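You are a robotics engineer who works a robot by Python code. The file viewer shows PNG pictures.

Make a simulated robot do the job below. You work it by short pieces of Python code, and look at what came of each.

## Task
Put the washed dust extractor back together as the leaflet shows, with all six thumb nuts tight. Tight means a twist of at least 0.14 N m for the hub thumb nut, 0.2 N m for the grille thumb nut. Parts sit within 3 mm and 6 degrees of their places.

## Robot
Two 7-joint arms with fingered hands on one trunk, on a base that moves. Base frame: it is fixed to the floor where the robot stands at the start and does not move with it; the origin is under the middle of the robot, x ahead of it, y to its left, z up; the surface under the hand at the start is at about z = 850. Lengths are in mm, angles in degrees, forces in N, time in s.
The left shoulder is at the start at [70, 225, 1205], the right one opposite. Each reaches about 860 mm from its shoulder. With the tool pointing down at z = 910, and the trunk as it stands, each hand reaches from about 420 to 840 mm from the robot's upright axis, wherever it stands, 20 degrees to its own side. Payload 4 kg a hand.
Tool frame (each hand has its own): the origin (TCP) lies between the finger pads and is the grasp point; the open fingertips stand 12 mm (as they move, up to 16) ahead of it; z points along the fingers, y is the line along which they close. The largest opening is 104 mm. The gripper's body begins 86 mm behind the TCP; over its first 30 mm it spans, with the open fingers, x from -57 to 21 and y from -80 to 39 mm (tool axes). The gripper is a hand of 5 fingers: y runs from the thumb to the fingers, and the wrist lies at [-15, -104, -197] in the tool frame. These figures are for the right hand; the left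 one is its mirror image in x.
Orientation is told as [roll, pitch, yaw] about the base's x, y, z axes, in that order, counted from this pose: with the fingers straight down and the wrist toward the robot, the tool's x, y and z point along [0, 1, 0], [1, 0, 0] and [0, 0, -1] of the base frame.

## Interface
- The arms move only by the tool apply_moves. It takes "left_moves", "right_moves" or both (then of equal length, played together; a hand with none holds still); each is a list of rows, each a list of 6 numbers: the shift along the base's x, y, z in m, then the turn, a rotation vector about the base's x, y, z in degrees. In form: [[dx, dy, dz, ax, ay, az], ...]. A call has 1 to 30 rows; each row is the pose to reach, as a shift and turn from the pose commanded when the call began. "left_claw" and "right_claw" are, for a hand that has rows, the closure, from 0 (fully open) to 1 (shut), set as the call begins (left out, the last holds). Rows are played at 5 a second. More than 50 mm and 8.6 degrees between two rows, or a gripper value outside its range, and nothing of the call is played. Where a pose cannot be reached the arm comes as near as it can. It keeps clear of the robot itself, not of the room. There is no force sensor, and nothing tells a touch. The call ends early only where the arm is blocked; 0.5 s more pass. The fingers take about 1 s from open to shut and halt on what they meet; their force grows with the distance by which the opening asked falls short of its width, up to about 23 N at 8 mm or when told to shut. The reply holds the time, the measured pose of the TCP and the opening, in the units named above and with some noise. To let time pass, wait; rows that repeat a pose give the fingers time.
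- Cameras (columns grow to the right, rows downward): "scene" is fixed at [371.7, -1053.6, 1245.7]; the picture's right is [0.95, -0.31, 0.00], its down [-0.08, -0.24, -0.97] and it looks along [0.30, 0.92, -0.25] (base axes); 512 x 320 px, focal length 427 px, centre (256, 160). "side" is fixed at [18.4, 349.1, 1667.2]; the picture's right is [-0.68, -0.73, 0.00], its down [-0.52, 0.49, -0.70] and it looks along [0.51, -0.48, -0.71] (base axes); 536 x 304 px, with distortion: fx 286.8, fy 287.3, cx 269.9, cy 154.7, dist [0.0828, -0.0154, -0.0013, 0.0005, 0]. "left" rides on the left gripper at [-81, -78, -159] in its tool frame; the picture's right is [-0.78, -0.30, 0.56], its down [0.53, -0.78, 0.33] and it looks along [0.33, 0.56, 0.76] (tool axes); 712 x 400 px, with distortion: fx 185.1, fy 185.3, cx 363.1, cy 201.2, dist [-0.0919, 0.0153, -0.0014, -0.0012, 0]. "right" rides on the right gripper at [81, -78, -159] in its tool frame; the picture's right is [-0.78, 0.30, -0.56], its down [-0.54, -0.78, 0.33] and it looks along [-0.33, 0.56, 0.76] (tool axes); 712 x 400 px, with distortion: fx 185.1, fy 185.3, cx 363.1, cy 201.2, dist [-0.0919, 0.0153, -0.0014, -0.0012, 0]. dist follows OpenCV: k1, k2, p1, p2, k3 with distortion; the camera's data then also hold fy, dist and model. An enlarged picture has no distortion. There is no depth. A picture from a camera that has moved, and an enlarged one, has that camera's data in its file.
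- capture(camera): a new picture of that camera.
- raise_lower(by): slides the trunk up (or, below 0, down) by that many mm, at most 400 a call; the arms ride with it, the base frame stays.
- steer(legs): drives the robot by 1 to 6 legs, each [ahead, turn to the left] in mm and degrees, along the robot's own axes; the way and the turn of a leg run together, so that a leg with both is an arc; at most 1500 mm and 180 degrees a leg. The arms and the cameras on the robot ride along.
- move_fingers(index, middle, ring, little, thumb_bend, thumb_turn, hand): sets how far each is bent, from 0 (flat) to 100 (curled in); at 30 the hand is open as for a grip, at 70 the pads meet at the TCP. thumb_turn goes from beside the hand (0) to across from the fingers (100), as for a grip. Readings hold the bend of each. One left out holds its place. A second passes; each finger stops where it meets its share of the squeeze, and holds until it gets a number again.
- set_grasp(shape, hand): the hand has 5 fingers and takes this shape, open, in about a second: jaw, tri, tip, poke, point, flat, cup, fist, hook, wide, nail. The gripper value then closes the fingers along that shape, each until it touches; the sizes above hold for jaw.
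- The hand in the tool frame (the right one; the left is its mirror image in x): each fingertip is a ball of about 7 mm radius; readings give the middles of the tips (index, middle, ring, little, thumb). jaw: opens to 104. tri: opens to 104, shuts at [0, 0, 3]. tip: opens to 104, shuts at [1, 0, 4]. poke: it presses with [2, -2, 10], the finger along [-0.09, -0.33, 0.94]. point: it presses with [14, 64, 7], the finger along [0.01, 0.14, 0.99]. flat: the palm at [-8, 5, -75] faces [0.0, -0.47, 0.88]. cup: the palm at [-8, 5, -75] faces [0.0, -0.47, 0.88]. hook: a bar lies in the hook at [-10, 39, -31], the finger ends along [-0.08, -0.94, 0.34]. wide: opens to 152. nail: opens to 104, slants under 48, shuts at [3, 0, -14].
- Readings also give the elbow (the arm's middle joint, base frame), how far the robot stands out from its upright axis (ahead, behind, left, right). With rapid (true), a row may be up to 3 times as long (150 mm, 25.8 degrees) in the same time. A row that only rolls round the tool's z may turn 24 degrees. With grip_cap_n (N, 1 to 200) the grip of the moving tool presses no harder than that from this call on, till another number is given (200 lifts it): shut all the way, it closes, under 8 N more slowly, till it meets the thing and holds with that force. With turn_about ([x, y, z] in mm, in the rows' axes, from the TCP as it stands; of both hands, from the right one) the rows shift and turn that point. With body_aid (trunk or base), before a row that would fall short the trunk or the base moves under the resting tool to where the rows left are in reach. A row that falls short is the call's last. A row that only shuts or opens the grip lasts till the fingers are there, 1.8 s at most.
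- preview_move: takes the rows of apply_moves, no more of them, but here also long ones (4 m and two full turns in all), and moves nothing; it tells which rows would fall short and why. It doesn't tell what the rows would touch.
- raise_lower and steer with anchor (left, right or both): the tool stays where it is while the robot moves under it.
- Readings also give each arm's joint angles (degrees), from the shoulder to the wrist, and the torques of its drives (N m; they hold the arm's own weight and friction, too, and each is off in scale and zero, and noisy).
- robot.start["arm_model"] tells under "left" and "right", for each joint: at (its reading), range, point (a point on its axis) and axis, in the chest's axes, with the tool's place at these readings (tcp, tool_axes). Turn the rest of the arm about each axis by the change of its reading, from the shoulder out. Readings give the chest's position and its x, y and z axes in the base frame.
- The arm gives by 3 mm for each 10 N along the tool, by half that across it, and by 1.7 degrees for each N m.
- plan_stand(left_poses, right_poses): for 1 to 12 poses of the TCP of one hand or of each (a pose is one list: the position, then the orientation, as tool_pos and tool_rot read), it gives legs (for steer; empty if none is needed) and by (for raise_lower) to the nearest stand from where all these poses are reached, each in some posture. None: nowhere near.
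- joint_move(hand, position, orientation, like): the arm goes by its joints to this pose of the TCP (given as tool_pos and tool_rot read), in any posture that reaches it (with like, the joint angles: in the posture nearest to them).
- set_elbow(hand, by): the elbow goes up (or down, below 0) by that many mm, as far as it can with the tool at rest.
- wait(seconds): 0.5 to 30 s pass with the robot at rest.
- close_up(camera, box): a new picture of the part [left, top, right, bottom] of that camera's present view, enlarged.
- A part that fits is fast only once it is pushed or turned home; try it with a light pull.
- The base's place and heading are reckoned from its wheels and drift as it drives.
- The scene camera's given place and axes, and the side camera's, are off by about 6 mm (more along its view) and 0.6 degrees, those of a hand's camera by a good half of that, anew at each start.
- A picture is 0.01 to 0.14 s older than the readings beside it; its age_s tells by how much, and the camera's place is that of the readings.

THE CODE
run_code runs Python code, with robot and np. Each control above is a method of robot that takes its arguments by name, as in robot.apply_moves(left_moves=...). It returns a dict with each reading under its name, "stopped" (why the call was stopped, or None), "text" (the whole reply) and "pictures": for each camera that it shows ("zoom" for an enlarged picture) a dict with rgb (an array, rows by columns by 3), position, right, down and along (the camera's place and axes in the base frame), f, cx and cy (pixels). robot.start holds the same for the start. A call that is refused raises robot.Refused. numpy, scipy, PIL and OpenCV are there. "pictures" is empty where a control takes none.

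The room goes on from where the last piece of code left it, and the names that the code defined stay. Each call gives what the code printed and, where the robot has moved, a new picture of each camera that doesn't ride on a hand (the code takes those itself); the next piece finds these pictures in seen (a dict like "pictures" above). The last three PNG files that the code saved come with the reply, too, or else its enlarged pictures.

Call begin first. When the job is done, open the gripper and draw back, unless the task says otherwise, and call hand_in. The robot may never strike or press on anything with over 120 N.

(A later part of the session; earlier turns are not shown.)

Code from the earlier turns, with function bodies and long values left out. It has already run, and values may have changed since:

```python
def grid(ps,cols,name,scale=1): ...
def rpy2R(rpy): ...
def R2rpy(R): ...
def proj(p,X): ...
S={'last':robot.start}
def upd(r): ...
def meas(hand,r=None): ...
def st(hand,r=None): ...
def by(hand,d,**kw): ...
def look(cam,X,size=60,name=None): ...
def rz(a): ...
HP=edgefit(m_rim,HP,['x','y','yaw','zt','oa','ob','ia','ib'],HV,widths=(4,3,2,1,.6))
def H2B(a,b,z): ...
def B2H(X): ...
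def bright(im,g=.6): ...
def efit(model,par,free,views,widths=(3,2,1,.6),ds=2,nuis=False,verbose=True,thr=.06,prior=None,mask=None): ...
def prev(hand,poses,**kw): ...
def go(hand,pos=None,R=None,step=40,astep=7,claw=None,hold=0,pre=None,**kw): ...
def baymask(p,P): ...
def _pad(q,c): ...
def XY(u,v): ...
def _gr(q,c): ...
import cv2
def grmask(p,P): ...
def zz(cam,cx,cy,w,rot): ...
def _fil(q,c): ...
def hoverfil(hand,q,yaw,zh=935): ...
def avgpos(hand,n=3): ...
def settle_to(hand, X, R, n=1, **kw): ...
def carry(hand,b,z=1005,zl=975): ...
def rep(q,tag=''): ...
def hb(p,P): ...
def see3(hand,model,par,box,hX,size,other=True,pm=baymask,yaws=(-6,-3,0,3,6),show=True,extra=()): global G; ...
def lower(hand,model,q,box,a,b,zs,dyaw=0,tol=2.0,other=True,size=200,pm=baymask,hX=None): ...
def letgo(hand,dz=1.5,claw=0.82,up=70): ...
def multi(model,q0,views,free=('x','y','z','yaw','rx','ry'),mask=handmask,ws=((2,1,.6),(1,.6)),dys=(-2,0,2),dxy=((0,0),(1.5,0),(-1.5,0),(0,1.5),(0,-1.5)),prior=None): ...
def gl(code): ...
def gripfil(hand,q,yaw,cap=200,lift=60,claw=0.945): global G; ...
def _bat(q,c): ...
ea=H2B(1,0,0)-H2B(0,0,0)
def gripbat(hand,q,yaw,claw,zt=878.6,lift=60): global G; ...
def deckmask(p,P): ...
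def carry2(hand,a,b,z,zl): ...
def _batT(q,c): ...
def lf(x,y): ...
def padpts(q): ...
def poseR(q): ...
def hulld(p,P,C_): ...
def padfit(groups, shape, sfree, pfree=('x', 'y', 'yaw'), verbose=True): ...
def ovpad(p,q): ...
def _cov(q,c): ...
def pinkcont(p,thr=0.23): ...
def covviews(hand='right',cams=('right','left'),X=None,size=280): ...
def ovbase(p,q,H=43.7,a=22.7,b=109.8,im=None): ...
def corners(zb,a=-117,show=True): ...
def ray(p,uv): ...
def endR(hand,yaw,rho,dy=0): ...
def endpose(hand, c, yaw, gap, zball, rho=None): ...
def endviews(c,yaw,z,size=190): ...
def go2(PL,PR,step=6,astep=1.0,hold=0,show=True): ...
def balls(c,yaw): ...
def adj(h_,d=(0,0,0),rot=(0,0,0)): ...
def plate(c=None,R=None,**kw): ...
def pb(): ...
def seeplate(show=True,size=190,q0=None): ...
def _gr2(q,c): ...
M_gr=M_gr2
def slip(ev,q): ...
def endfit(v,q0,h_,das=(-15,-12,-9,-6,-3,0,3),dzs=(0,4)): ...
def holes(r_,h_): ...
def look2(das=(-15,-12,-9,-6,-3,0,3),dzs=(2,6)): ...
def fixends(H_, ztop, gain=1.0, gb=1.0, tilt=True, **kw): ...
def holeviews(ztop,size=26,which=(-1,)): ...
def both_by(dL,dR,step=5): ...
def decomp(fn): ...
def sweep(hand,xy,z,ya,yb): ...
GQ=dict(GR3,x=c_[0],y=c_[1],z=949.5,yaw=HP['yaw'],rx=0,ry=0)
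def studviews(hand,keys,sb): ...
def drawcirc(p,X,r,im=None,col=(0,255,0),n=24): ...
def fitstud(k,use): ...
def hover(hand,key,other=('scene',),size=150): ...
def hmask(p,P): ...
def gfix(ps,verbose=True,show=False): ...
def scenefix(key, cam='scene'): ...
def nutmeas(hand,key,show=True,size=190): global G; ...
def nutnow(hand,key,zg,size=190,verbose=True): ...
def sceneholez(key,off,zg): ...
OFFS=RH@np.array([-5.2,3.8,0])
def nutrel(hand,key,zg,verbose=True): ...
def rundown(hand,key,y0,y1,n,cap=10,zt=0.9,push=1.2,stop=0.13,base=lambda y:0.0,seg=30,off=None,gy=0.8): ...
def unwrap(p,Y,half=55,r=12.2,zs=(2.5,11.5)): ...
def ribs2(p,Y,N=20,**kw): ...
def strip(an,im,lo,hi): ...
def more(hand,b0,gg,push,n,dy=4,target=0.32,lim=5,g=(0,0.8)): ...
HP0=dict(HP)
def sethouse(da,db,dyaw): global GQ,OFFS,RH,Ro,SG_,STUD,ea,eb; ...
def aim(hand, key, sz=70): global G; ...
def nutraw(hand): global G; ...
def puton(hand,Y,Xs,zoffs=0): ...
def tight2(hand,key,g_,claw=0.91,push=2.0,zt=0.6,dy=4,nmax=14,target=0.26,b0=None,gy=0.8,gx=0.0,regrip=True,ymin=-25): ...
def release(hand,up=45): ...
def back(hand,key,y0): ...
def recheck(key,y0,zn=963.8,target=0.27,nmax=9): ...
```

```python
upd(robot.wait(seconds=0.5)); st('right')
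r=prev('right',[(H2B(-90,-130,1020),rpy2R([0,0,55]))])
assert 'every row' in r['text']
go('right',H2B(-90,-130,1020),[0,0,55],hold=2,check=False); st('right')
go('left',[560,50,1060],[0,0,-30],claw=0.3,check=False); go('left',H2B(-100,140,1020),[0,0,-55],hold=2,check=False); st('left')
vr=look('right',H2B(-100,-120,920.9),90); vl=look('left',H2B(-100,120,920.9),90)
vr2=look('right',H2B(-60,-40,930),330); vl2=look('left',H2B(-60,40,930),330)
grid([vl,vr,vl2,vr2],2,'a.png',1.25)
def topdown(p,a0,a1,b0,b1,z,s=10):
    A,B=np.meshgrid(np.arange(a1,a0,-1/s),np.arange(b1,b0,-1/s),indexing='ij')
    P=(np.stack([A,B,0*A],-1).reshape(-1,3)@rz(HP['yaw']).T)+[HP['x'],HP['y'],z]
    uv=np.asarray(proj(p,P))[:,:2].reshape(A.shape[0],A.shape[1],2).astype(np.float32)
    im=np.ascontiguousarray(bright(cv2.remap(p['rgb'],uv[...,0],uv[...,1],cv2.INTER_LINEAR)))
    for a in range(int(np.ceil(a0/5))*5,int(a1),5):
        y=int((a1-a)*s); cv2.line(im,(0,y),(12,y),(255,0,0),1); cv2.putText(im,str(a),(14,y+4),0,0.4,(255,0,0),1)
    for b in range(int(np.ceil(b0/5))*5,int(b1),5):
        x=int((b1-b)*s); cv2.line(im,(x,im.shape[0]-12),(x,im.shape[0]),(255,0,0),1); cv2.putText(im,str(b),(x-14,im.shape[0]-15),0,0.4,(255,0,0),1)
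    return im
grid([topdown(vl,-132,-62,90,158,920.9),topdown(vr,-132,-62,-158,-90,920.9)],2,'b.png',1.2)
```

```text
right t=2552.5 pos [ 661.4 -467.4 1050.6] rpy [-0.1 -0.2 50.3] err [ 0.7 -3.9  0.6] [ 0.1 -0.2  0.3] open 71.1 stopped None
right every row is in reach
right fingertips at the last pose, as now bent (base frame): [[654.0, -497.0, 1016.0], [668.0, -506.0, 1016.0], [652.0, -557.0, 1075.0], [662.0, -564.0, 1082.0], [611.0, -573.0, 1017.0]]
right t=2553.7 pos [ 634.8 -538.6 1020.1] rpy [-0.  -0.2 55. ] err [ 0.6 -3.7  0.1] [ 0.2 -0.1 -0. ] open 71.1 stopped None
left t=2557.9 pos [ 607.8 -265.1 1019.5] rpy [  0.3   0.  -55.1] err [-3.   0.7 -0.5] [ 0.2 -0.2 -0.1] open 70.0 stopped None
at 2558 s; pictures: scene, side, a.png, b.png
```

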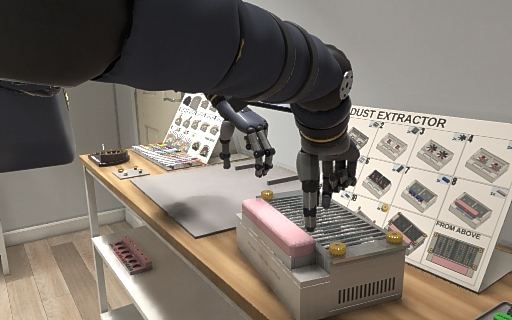

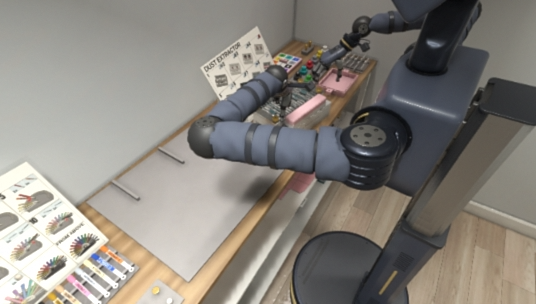

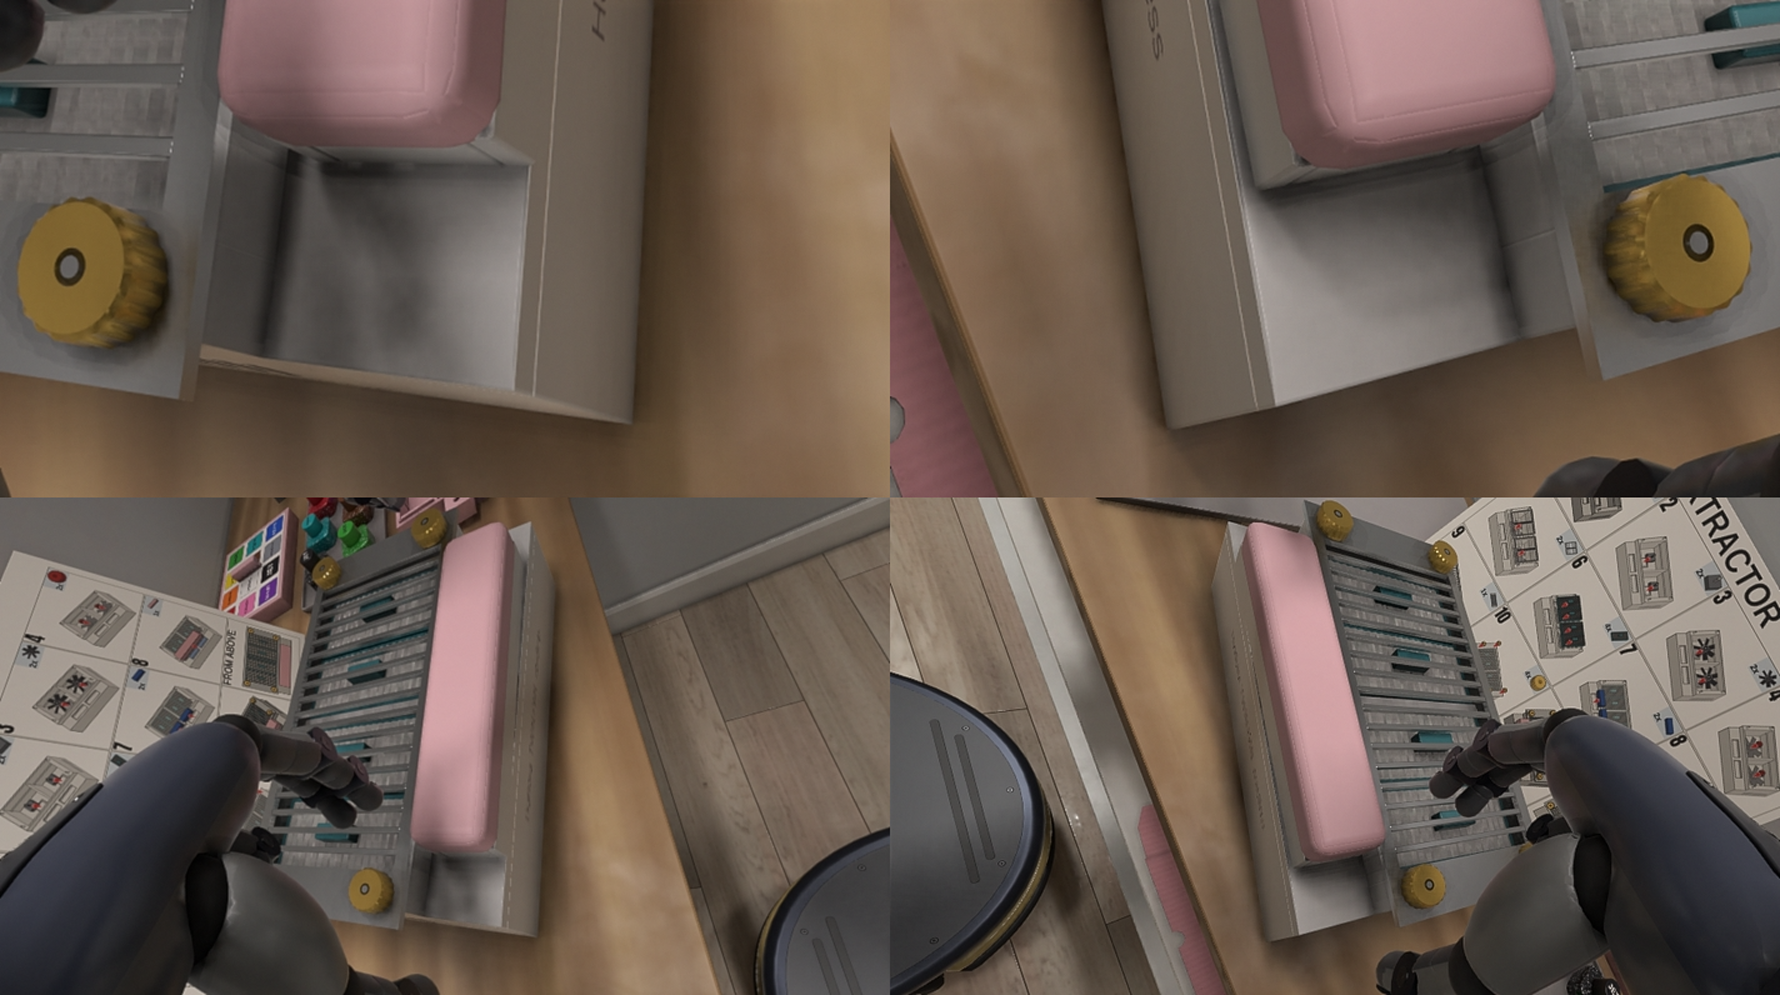

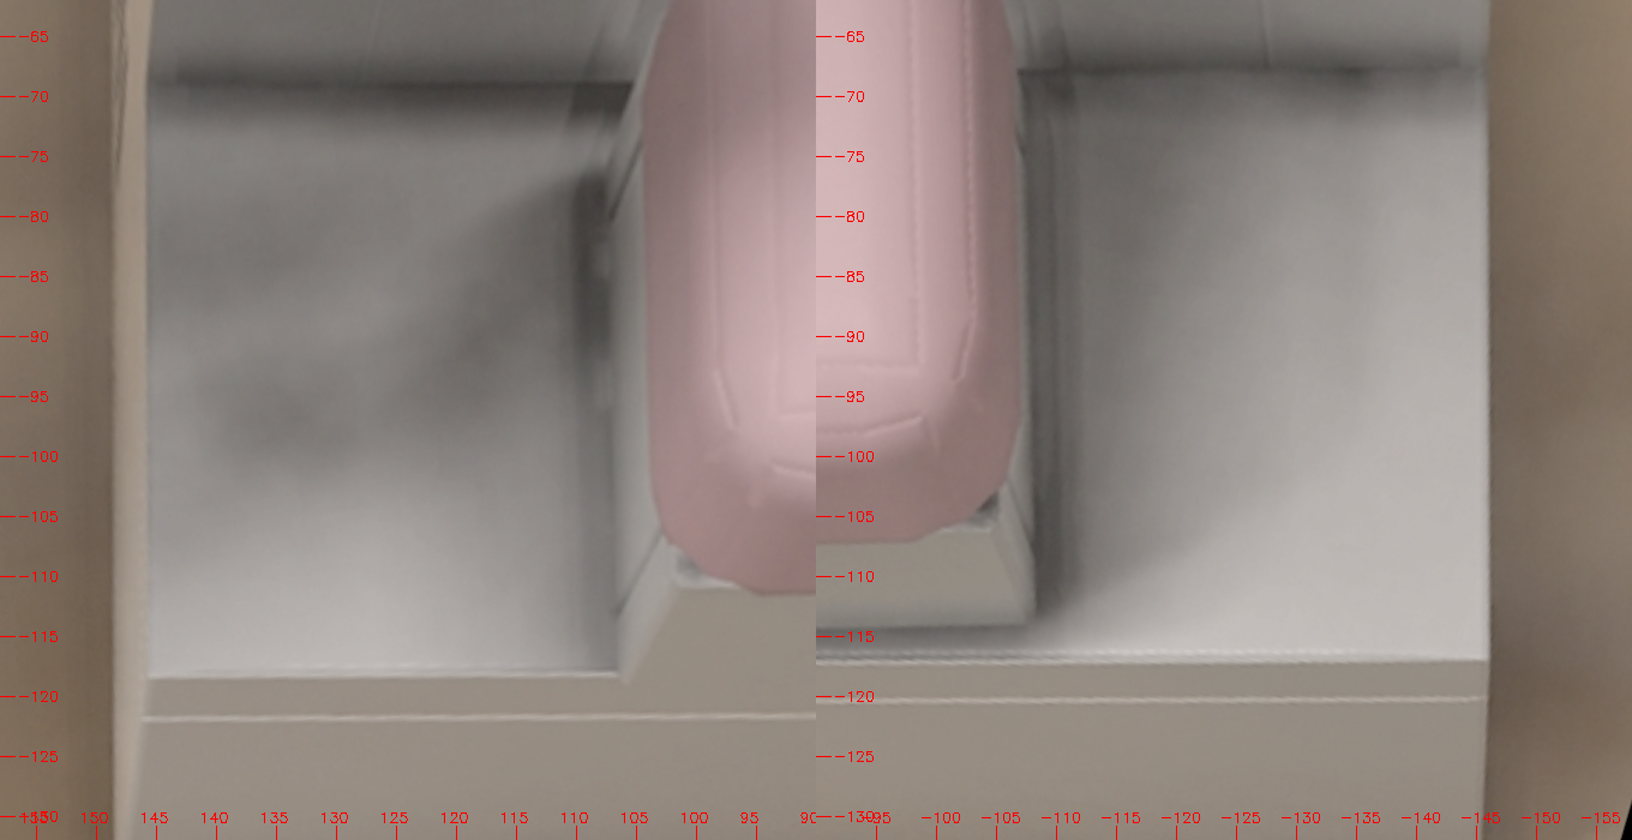

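```python
go('right',[700,-570,1080],[0,0,40],check=False); st('right')
go('left',H2B(-150,170,1040),[0,0,-30],check=False)
upd(robot.set_grasp(shape='poke',hand='left')); upd(robot.wait(seconds=0.5))
print(S['last']['left_fingertips'],S['last']['left_bend'])
Rp=rz(-25)@rpy2R([0,-40,0])
tipT=np.array(S['last']['left_fingertips'][0])
P0=H2B(-145,90,975)-Rp@tipT; P1=H2B(-134,90,935)-Rp@tipT
r=prev('left',[(P0,Rp),(P1,Rp)])
print(R2rpy(Rp))
```

```text
right t=2559.1 pos [ 702.6 -572.1 1081.3] rpy [ 0.4 -0.3 40.2] err [ 2.6 -2.1  1.3] [0.5 0.  0.2] open 71.1 stopped None
[[-2.1, 0.4, 2.9], [9.1, -4.3, -47.1], [25.4, -7.0, -54.2], [37.1, -7.9, -61.9], [-6.3, -3.1, -40.9]] [71.0, 93.0, 95.0, 96.0, 100.0, 100.0]
left every row is in reach
left fingertips at the last pose, as now bent (base frame): [[577.0, -317.0, 935.0], [550.0, -292.0, 971.0], [550.0, -274.0, 975.0], [550.0, -261.0, 980.0], [548.0, -308.0, 967.0]]
[  0. -40. -25.]
at 2563 s; pictures: scene, side
```

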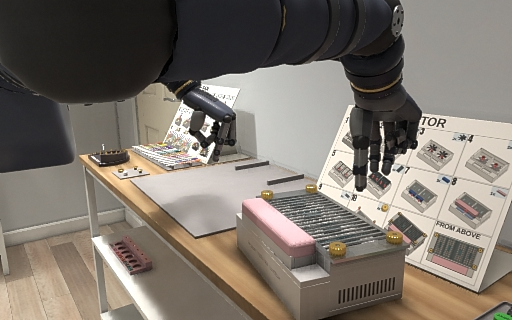

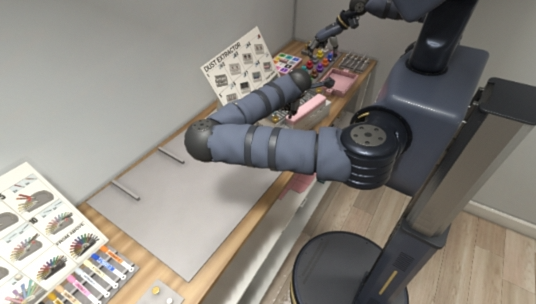

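```python
go('left',H2B(-165,120,1010)-Rp@tipT,Rp,check=False,step=25); st('left')
go('left',P0,Rp,check=False,step=15); st('left')
go('left',P1,Rp,check=False,step=8,hold=2); st('left'); print(S['last']['left_elbow'])
def tipnow():
    T,R=meas('left'); return B2H(T+R@np.array(S['last']['left_fingertips'][0]))
print(tipnow().round(1))
v=look('left',H2B(-118,105,925),70); v2=look('scene',H2B(-122,95,930)+OFFS*1.4,60); v3=look('side',H2B(-120,105,930),100)
grid([bright(v['rgb']),v2,v3,topdown(v,-130,-95,80,150,920.9)],2,'a.png',1.2)
```

```text
left t=2564.2 pos [ 543.8 -287.  1012.9] rpy [ -0.  -40.1 -24.7] err [-2.  -0.9  0.9] [-0.  -0.1  0.3] open 0.0 stopped None
left t=2565.3 pos [ 565.9 -313.8  976.9] rpy [  0.1 -40.1 -24.7] err [-1.3  1.3 -0.1] [ 0.  -0.1  0.4] open 0.0 stopped None
left t=2566.9 pos [ 576.6 -314.7  936.2] rpy [  0.  -40.1 -24.8] err [-1.6 -0.1 -0.8] [-0.  -0.1  0.2] open 0.0 stopped None
[421.3, 89.7, 1073.3]
[-135.6   89.9  934.2]
at 2567 s; pictures: scene, side, a.png
```

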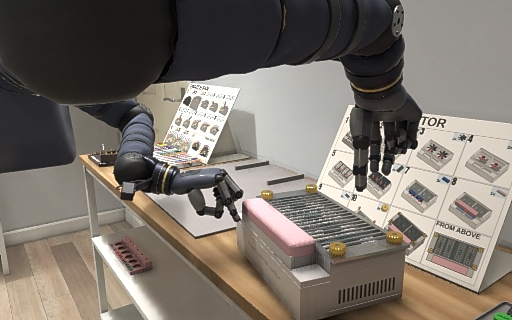

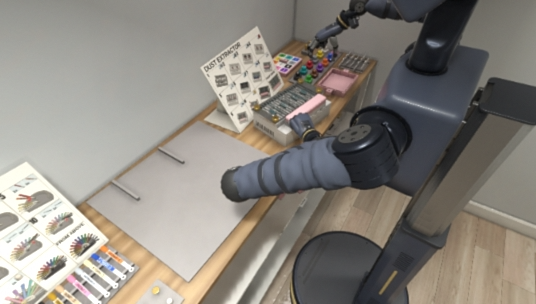

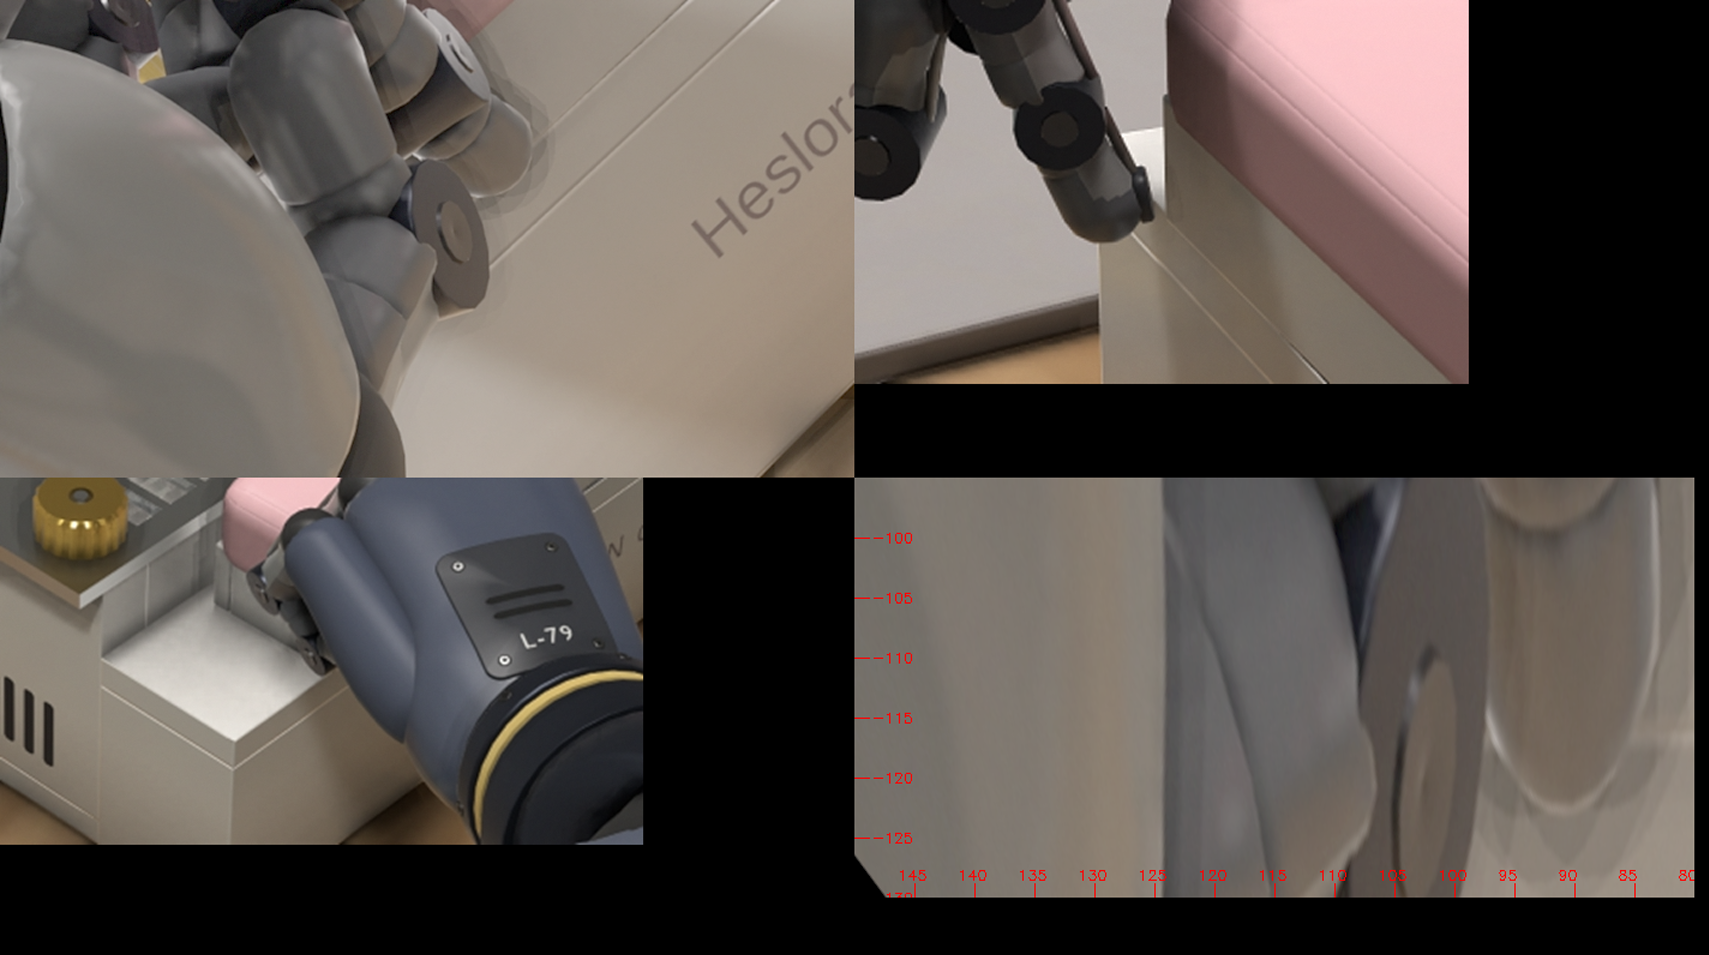

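```python
XC=H2B(-122,95,930)+OFFS*1.4
def edgex():
    p=look('scene',XC,60); f=p['rgb'].astype(float)
    red=(f[...,0]-f[...,1])[25:65].mean(0)
    seg=red[245:330]; lo=np.median(red[240:250]); hi=seg[np.argmax(seg>lo+12)+6]
    i=np.argmax(seg>(lo+hi)/2); xc=245+i-1+((lo+hi)/2-seg[i-1])/(seg[i]-seg[i-1])
    g=f.mean(-1)[255:285].mean(0); d=np.abs(np.diff(g))[190:225]; j=d.argmax(); w=d[max(0,j-2):j+3]
    return xc,p
x0,p0=edgex(); print('edge',x0)
sc_=(proj(p0,H2B(-118,106,950)+OFFS*1.4)[0]-proj(p0,H2B(-119,106,950)+OFFS*1.4)[0]); print('px/mm',sc_)
ims=[p0]
for i,da in enumerate([4,2,1.5,1.2,1,1,1,1,0.8,0.8,0.8]):
    by('left',ea*da,step=2,hold=1,check=False)
    x,p=edgex(); mv=(x-x0)/sc_; print(i,tipnow().round(1),'cover moved %.2f'%mv)
    if mv>1.8: break
ims.append(p)
by('left',-ea*10,step=4,check=False)
x,p=edgex(); print('after %.2f'%((x-x0)/sc_)); ims.append(p)
grid(ims,3,'a.png',1.1)
```

```text
edge 262.0357142857143
px/mm 4.981160379169523
0 [-132.1   90.2  935.2] cover moved 4.60
after -0.29
at 2569 s; pictures: scene, side, a.png
```

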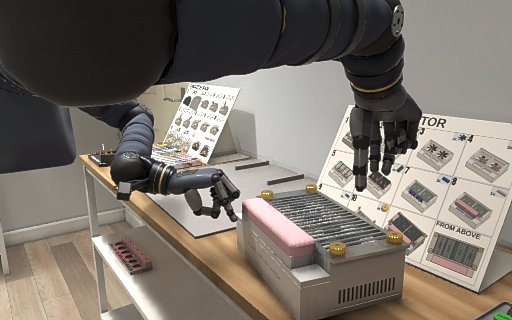

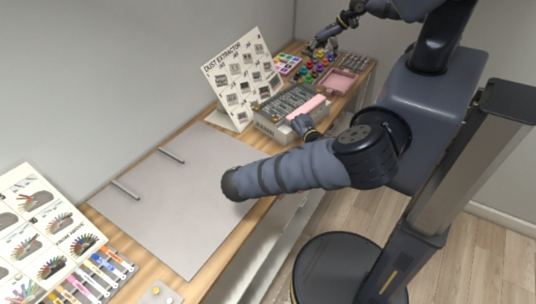

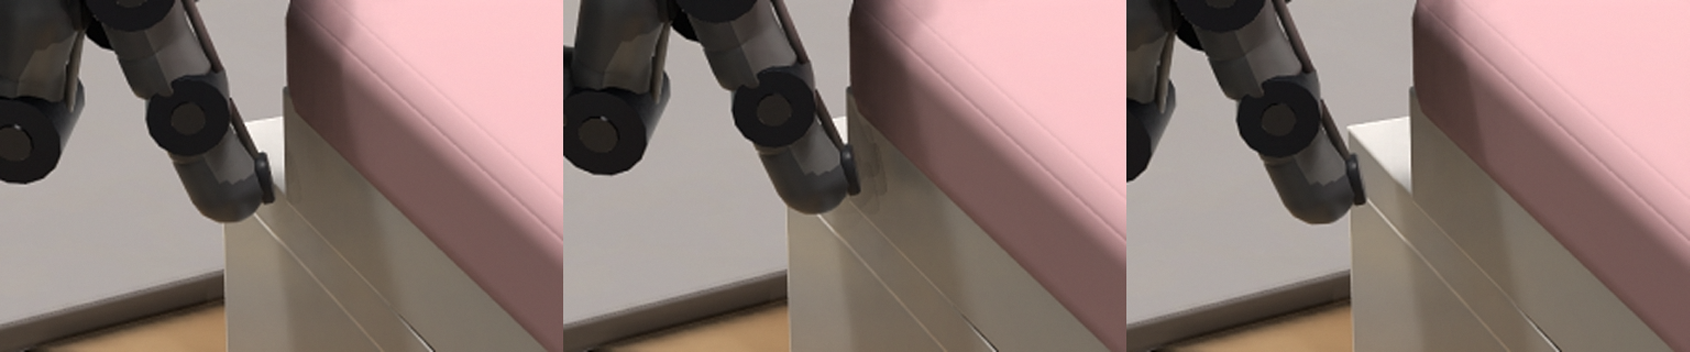

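```python
def edgeof(p):
    g=p['rgb'].astype(float)[28:60,:,1].mean(0); d=-np.diff(g); d[:250]=0; d[300:]=0
    j=d.argmax(); w=np.clip(d[j-3:j+4],0,None); xc=(w*np.arange(j-3,j+4)).sum()/w.sum()
    g=p['rgb'].astype(float)[275:310,:,2].mean(0); d=np.abs(np.diff(g)); d[:190]=0; d[230:]=0
    j=d.argmax(); w=d[j-2:j+3]; return xc,(w*np.arange(j-2,j+3)).sum()/w.sum()
print([np.round(edgeof(p),2) for p in ims])
x0,h0=edgeof(ims[-1]); ims=[ims[-1]]
for i,da in enumerate([10,2,1.5,1.2,1,1,1,1,0.8,0.8,0.8]):
    by('left',ea*da,step=3,hold=1,check=False)
    p=look('scene',XC,60); x,h=edgeof(p); mv=(x-x0)/sc_; print(i,tipnow().round(1),'cover moved %.2f housing %.2f'%(mv,(h-h0)/sc_))
    if mv>1.8: break
ims.append(p)
by('left',-ea*10,step=4,check=False)
p=look('scene',XC,60); x,h=edgeof(p); print('after %.2f'%((x-x0)/sc_)); ims.append(p)
grid(ims,3,'a.png',1.1)
```

```text
[array([259.36, 203.83]), array([259.38, 203.8 ]), array([259.36, 203.82])]
0 [-131.9   90.6  936.9] cover moved 0.01 housing -0.00
1 [-131.3   90.7  936. ] cover moved 0.00 housing -0.00
2 [-128.9   89.7  937.1] cover moved 0.01 housing -0.00
3 [-128.6   89.8  935.8] cover moved 0.99 housing -0.00
4 [-127.    91.8  935. ] cover moved 2.42 housing 0.00
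after 2.47
at 2573 s; pictures: scene, side, a.png
```

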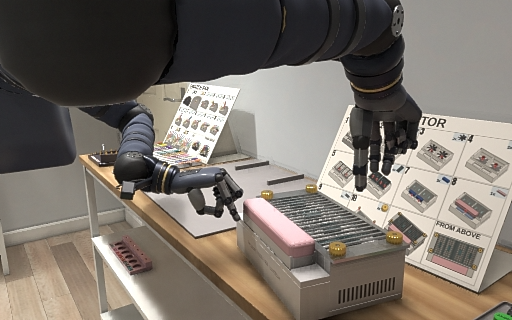

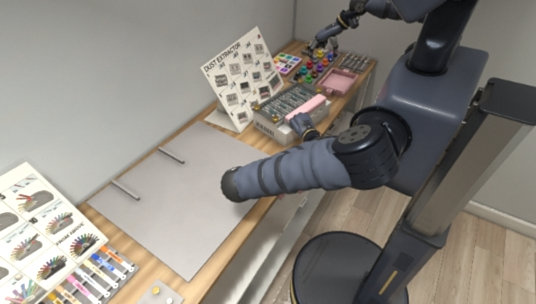

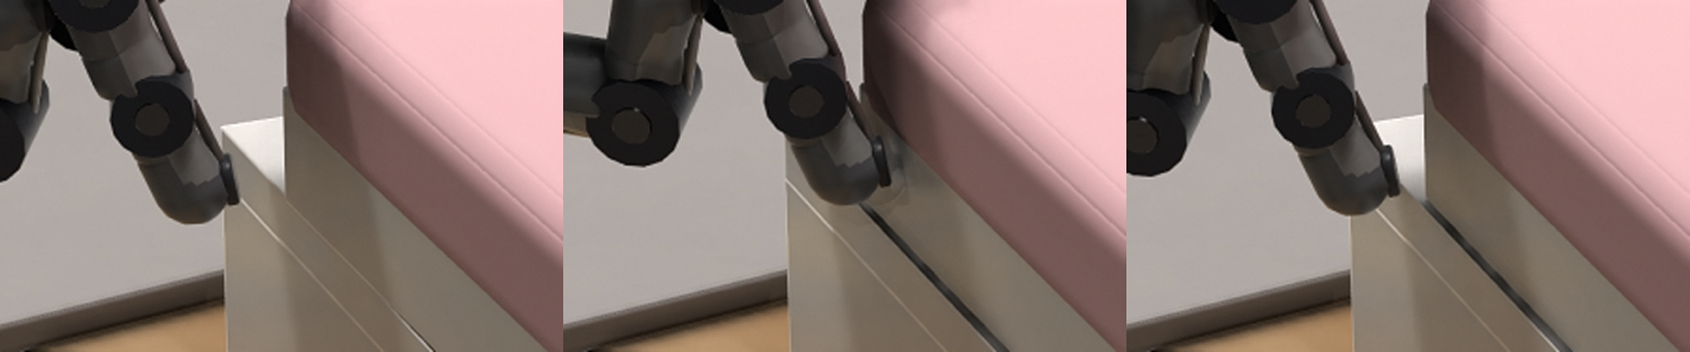

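```python
go('left',H2B(-160,100,975)-Rp@tipT,Rp,check=False,step=12)
go('left',H2B(-165,130,1030)-Rp@tipT,Rp,check=False,step=20)
go('left',H2B(-150,170,1050),[0,0,-40],check=False)
upd(robot.set_grasp(shape='tri',hand='left'))
go('left',H2B(-105,150,1022),[0,0,-55],hold=2,claw=0.3,check=False); st('left')
go('right',H2B(-90,-140,1020),[0,0,55],hold=2,check=False); st('right')
vr=look('right',H2B(-100,-120,920.9),90); vl=look('left',H2B(-100,120,920.9),90)
vr2=look('right',H2B(-60,-40,930),330); vl2=look('left',H2B(-60,40,930),330)
grid([vl2,vr2],2,'a.png',1.25)
grid([topdown(vl,-132,-62,90,158,920.9),topdown(vr,-132,-62,-158,-90,920.9)],2,'b.png',1.2)
```

```text
left t=2580.0 pos [ 603.9 -255.3 1023.2] rpy [  0.4   0.  -54.9] err [-1.4  0.7  1.2] [ 0.2 -0.3  0.1] open 70.2 stopped None
right t=2581.3 pos [ 636.9 -546.3 1019.5] rpy [ 0.   0.1 55.1] err [ 2.2 -1.4 -0.5] [-0.1  0.1  0.1] open 71.1 stopped None
at 2581 s; pictures: scene, side, a.png, b.png
```

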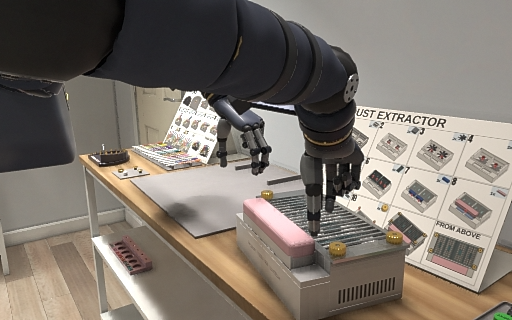

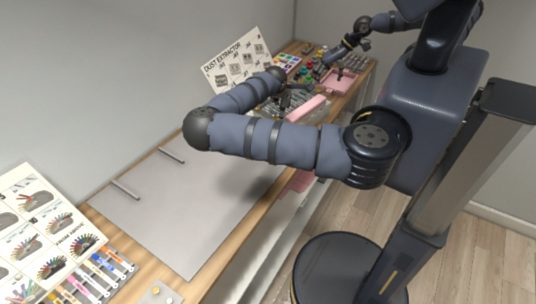

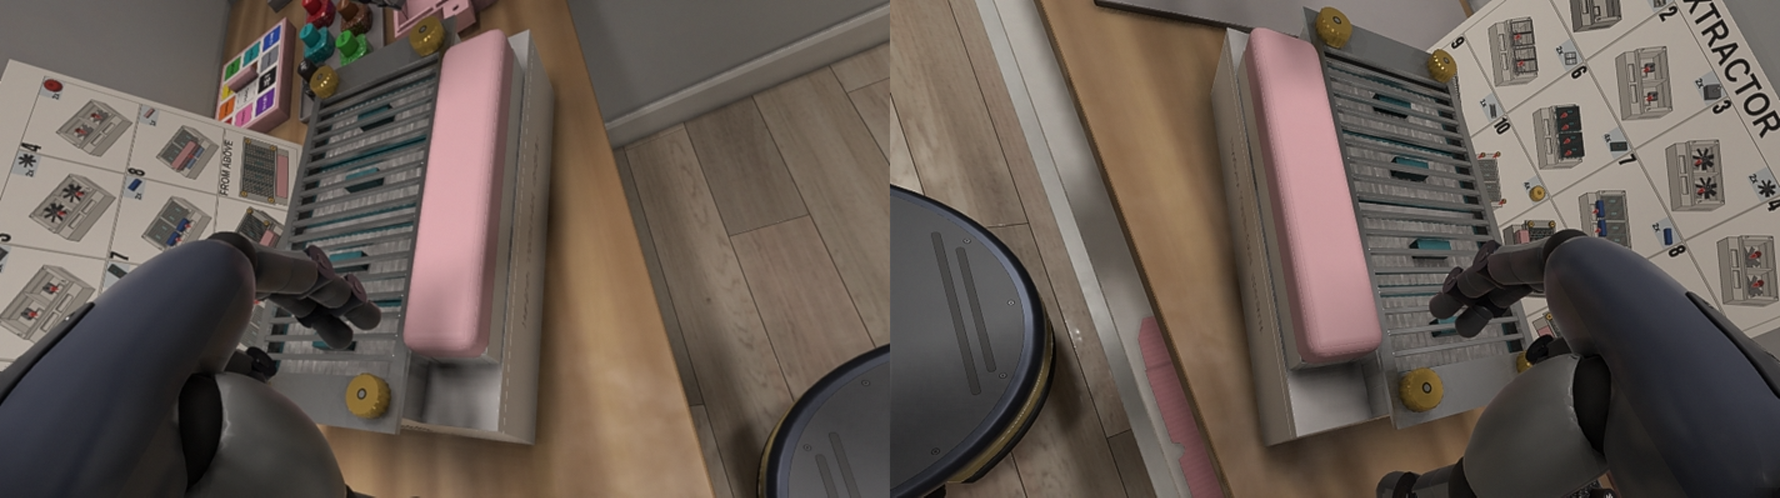

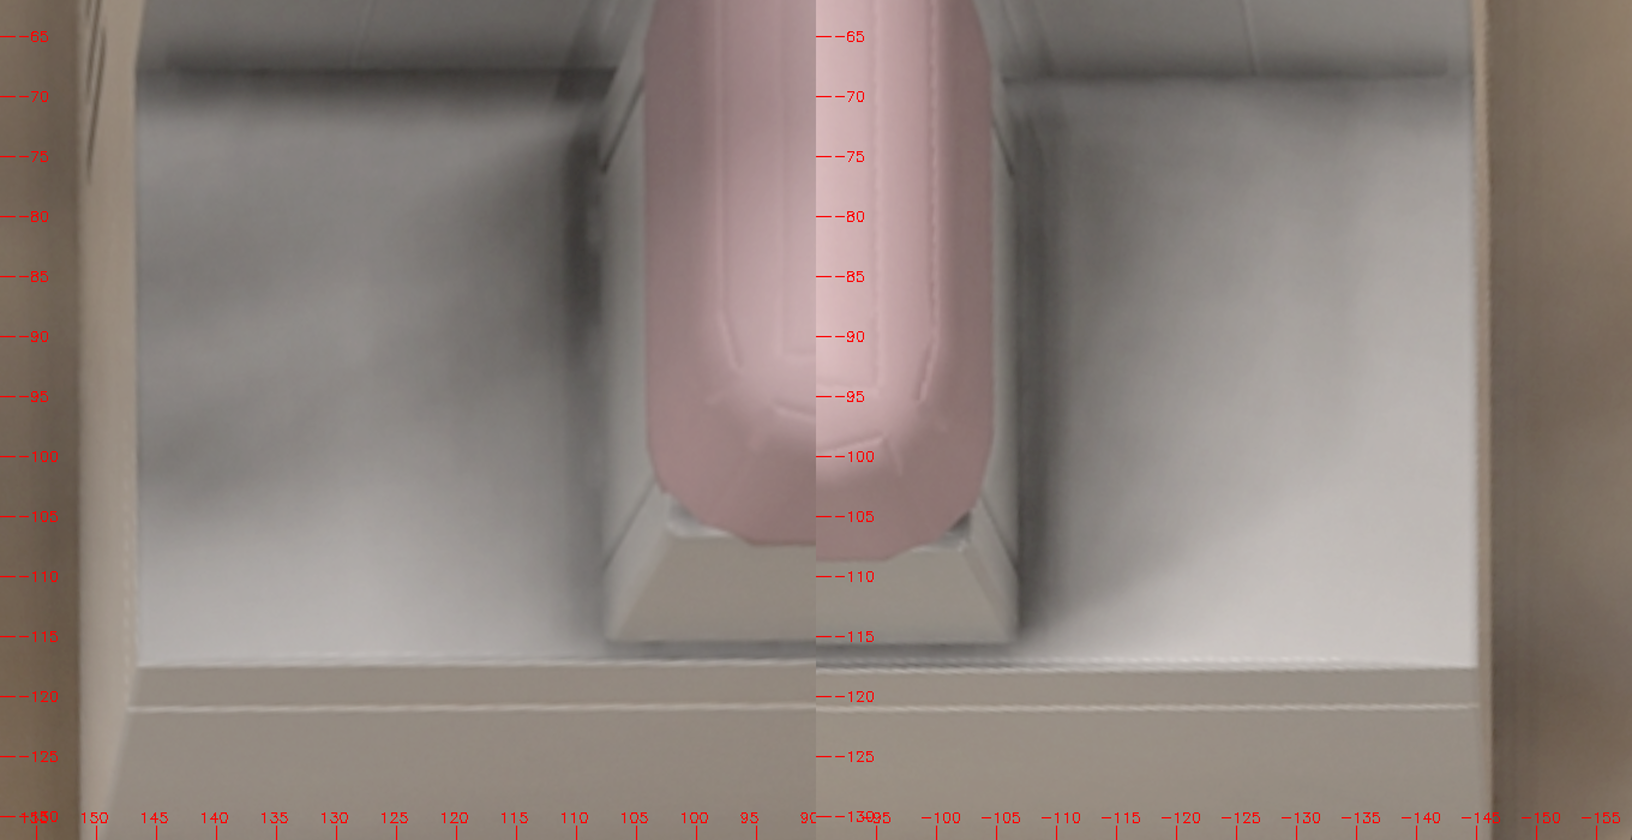

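```python
go('left',[600,-50,1070],[0,0,-30],check=False); go('left',[600,300,1090],[0,0,10],claw=0.0,check=False); st('left')
go('right',H2B(0,-110,1065),[0,0,30],check=False)
go('right',H2B(55,-85,1075),[0,0,10],hold=2,check=False); st('right')
v=look('right',H2B(-20,0,949.5),300)
q=efit(M_gr,GQ,['x','y','yaw'],[v],widths=(4,3,2,1,0.6),ds=3,mask=hmask,verbose=False)
print('housing shift from start',np.round([q['x']-HP0['x'],q['y']-HP0['y']],1),'turn',round(q['yaw']-HP0['yaw'],1))
td=topdown(v,-135,85,-175,175,935,s=4)
lf=robot.close_up(camera='scene',box=[420,218,490,280])['pictures']['zoom']
grid([td],1,'a.png',1.0)
grid([v,lf,look('scene',H2B(0,-137,955)+OFFS,130),look('side',H2B(0,120,955),170)],2,'b.png',1.2)
```

```text
left t=2585.3 pos [ 597.4  300.9 1091.3] rpy [ 0.3 -0.1  9.9] err [-2.6  0.9  1.3] [ 0.3 -0.  -0.1] open 101.2 stopped None
right t=2588.0 pos [ 778.7 -484.3 1076.1] rpy [ 0.2 -0.3 10.2] err [ 1.9 -1.5  1.1] [ 0.2 -0.3  0.2] open 71.1 stopped None
housing shift from start [-5.6 -5.4] turn -2.6
at 2588 s; pictures: scene, side, a.png, b.png
```

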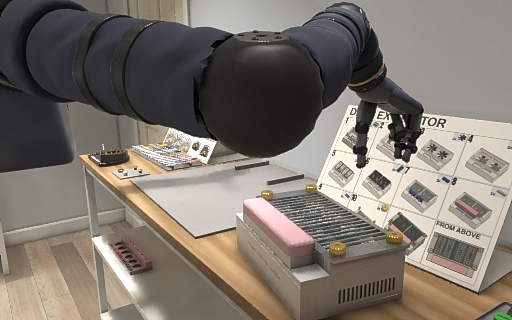

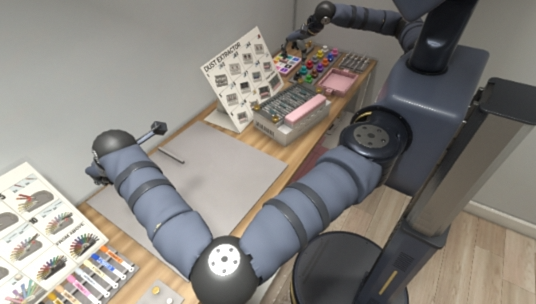

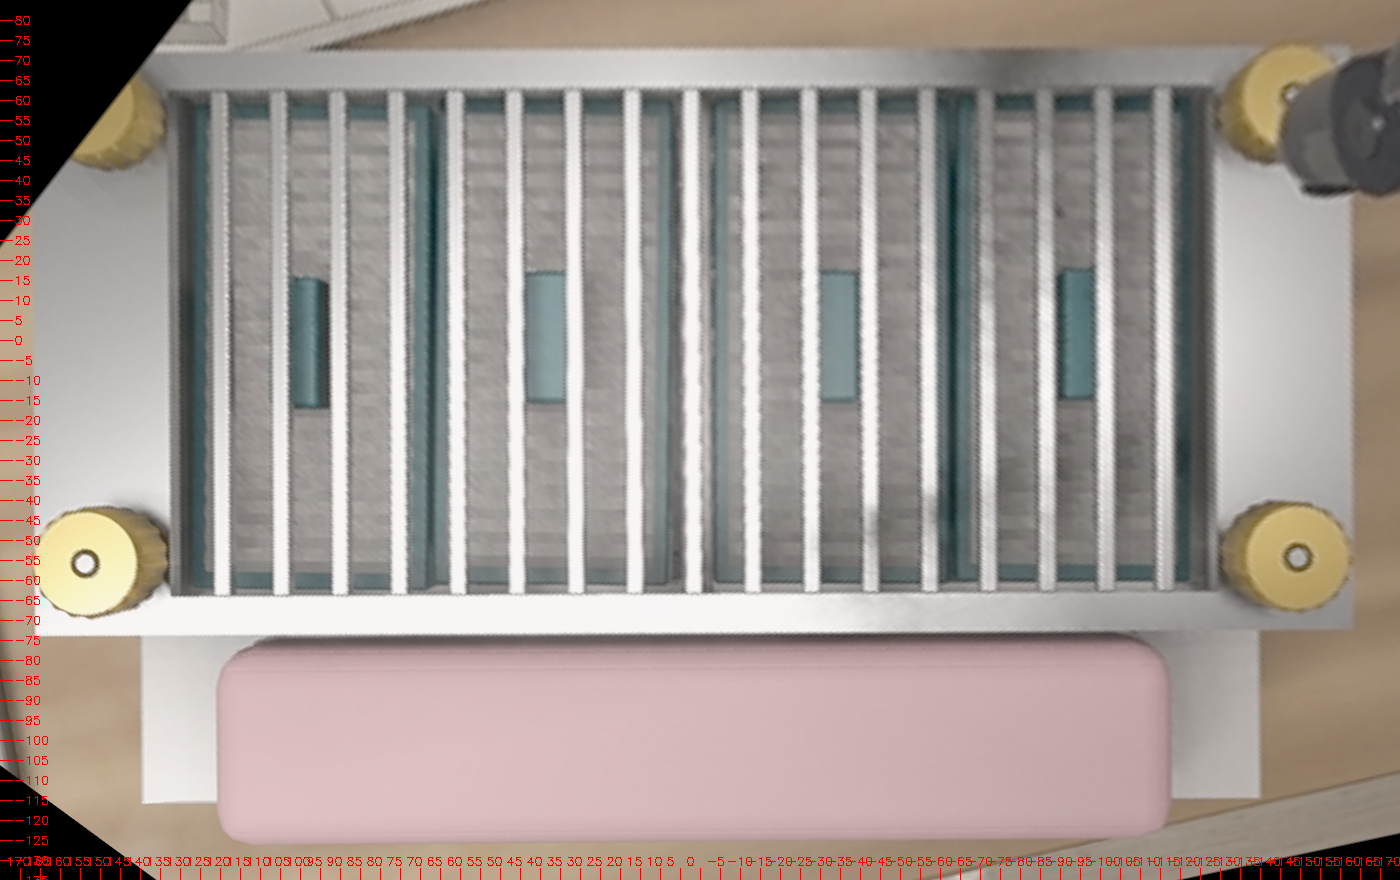

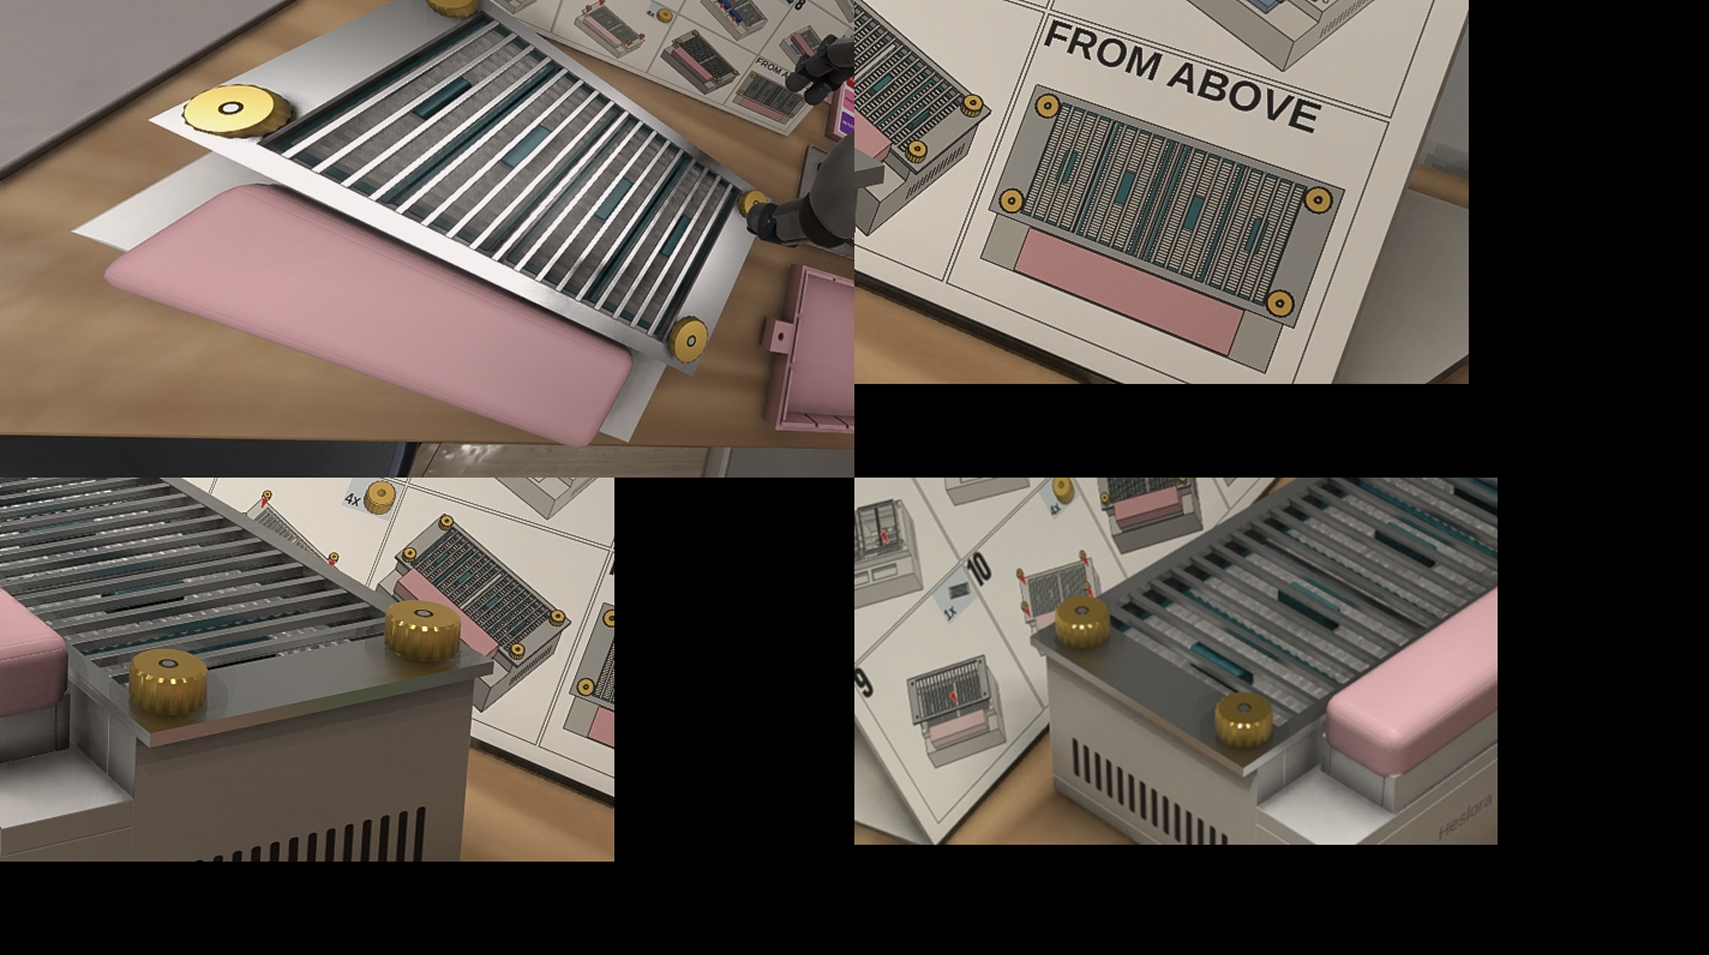

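```python
go('right',[720,-560,1110],[0,0,30],check=False)
r=prev('right',[(np.array([690,-700,1130.]),rpy2R([0,0,10]))])
if 'every row' in r['text']: go('right',[690,-700,1130],[0,0,10],claw=0.0,hold=3,check=False)
else: go('right',claw=0.0,hold=3,check=False)
upd(robot.wait(seconds=2)); st('right'); st('left')
grid([look('scene',H2B(-20,0,930)+OFFS,300),look('side',H2B(-20,0,930),420)],2,'a.png',1.4)
```

```text
right every row is in reach
right fingertips at the last pose, as now bent (base frame): [[734.0, -686.0, 1126.0], [737.0, -703.0, 1126.0], [689.0, -728.0, 1185.0], [690.0, -740.0, 1192.0], [648.0, -710.0, 1127.0]]
right t=2592.7 pos [ 692.4 -702.6 1130.3] rpy [ 0.2 -0.2 10.1] err [ 2.4 -2.6  0.3] [ 0.2 -0.2  0.1] open 102.4 stopped None
left t=2592.7 pos [ 597.9  299.8 1089.1] rpy [ 0.4 -0.1  9.9] err [-2.1 -0.2 -0.9] [ 0.4 -0.  -0.1] open 101.2 stopped None
at 2593 s; pictures: scene, side, a.png
```

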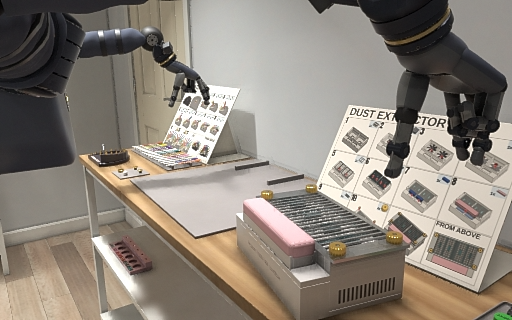

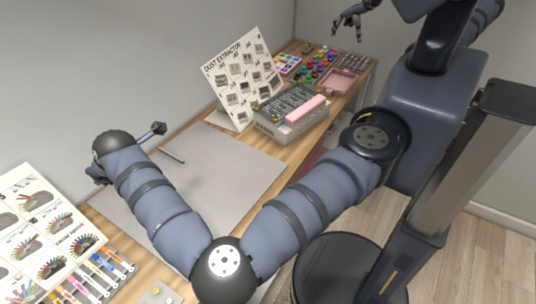

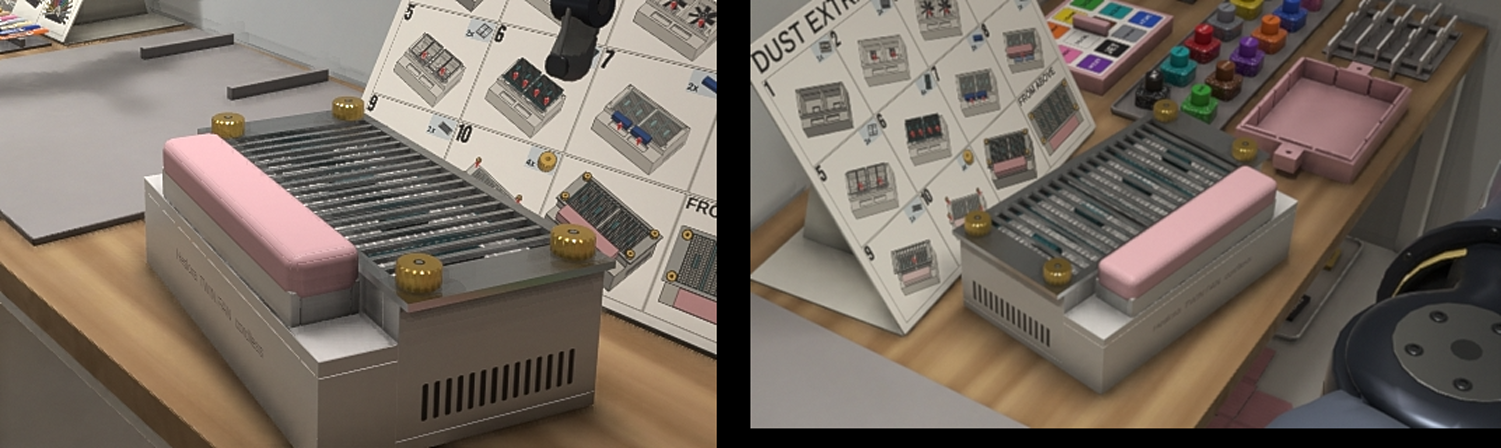

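Request:
hand_in()

```text
Handed in.
```

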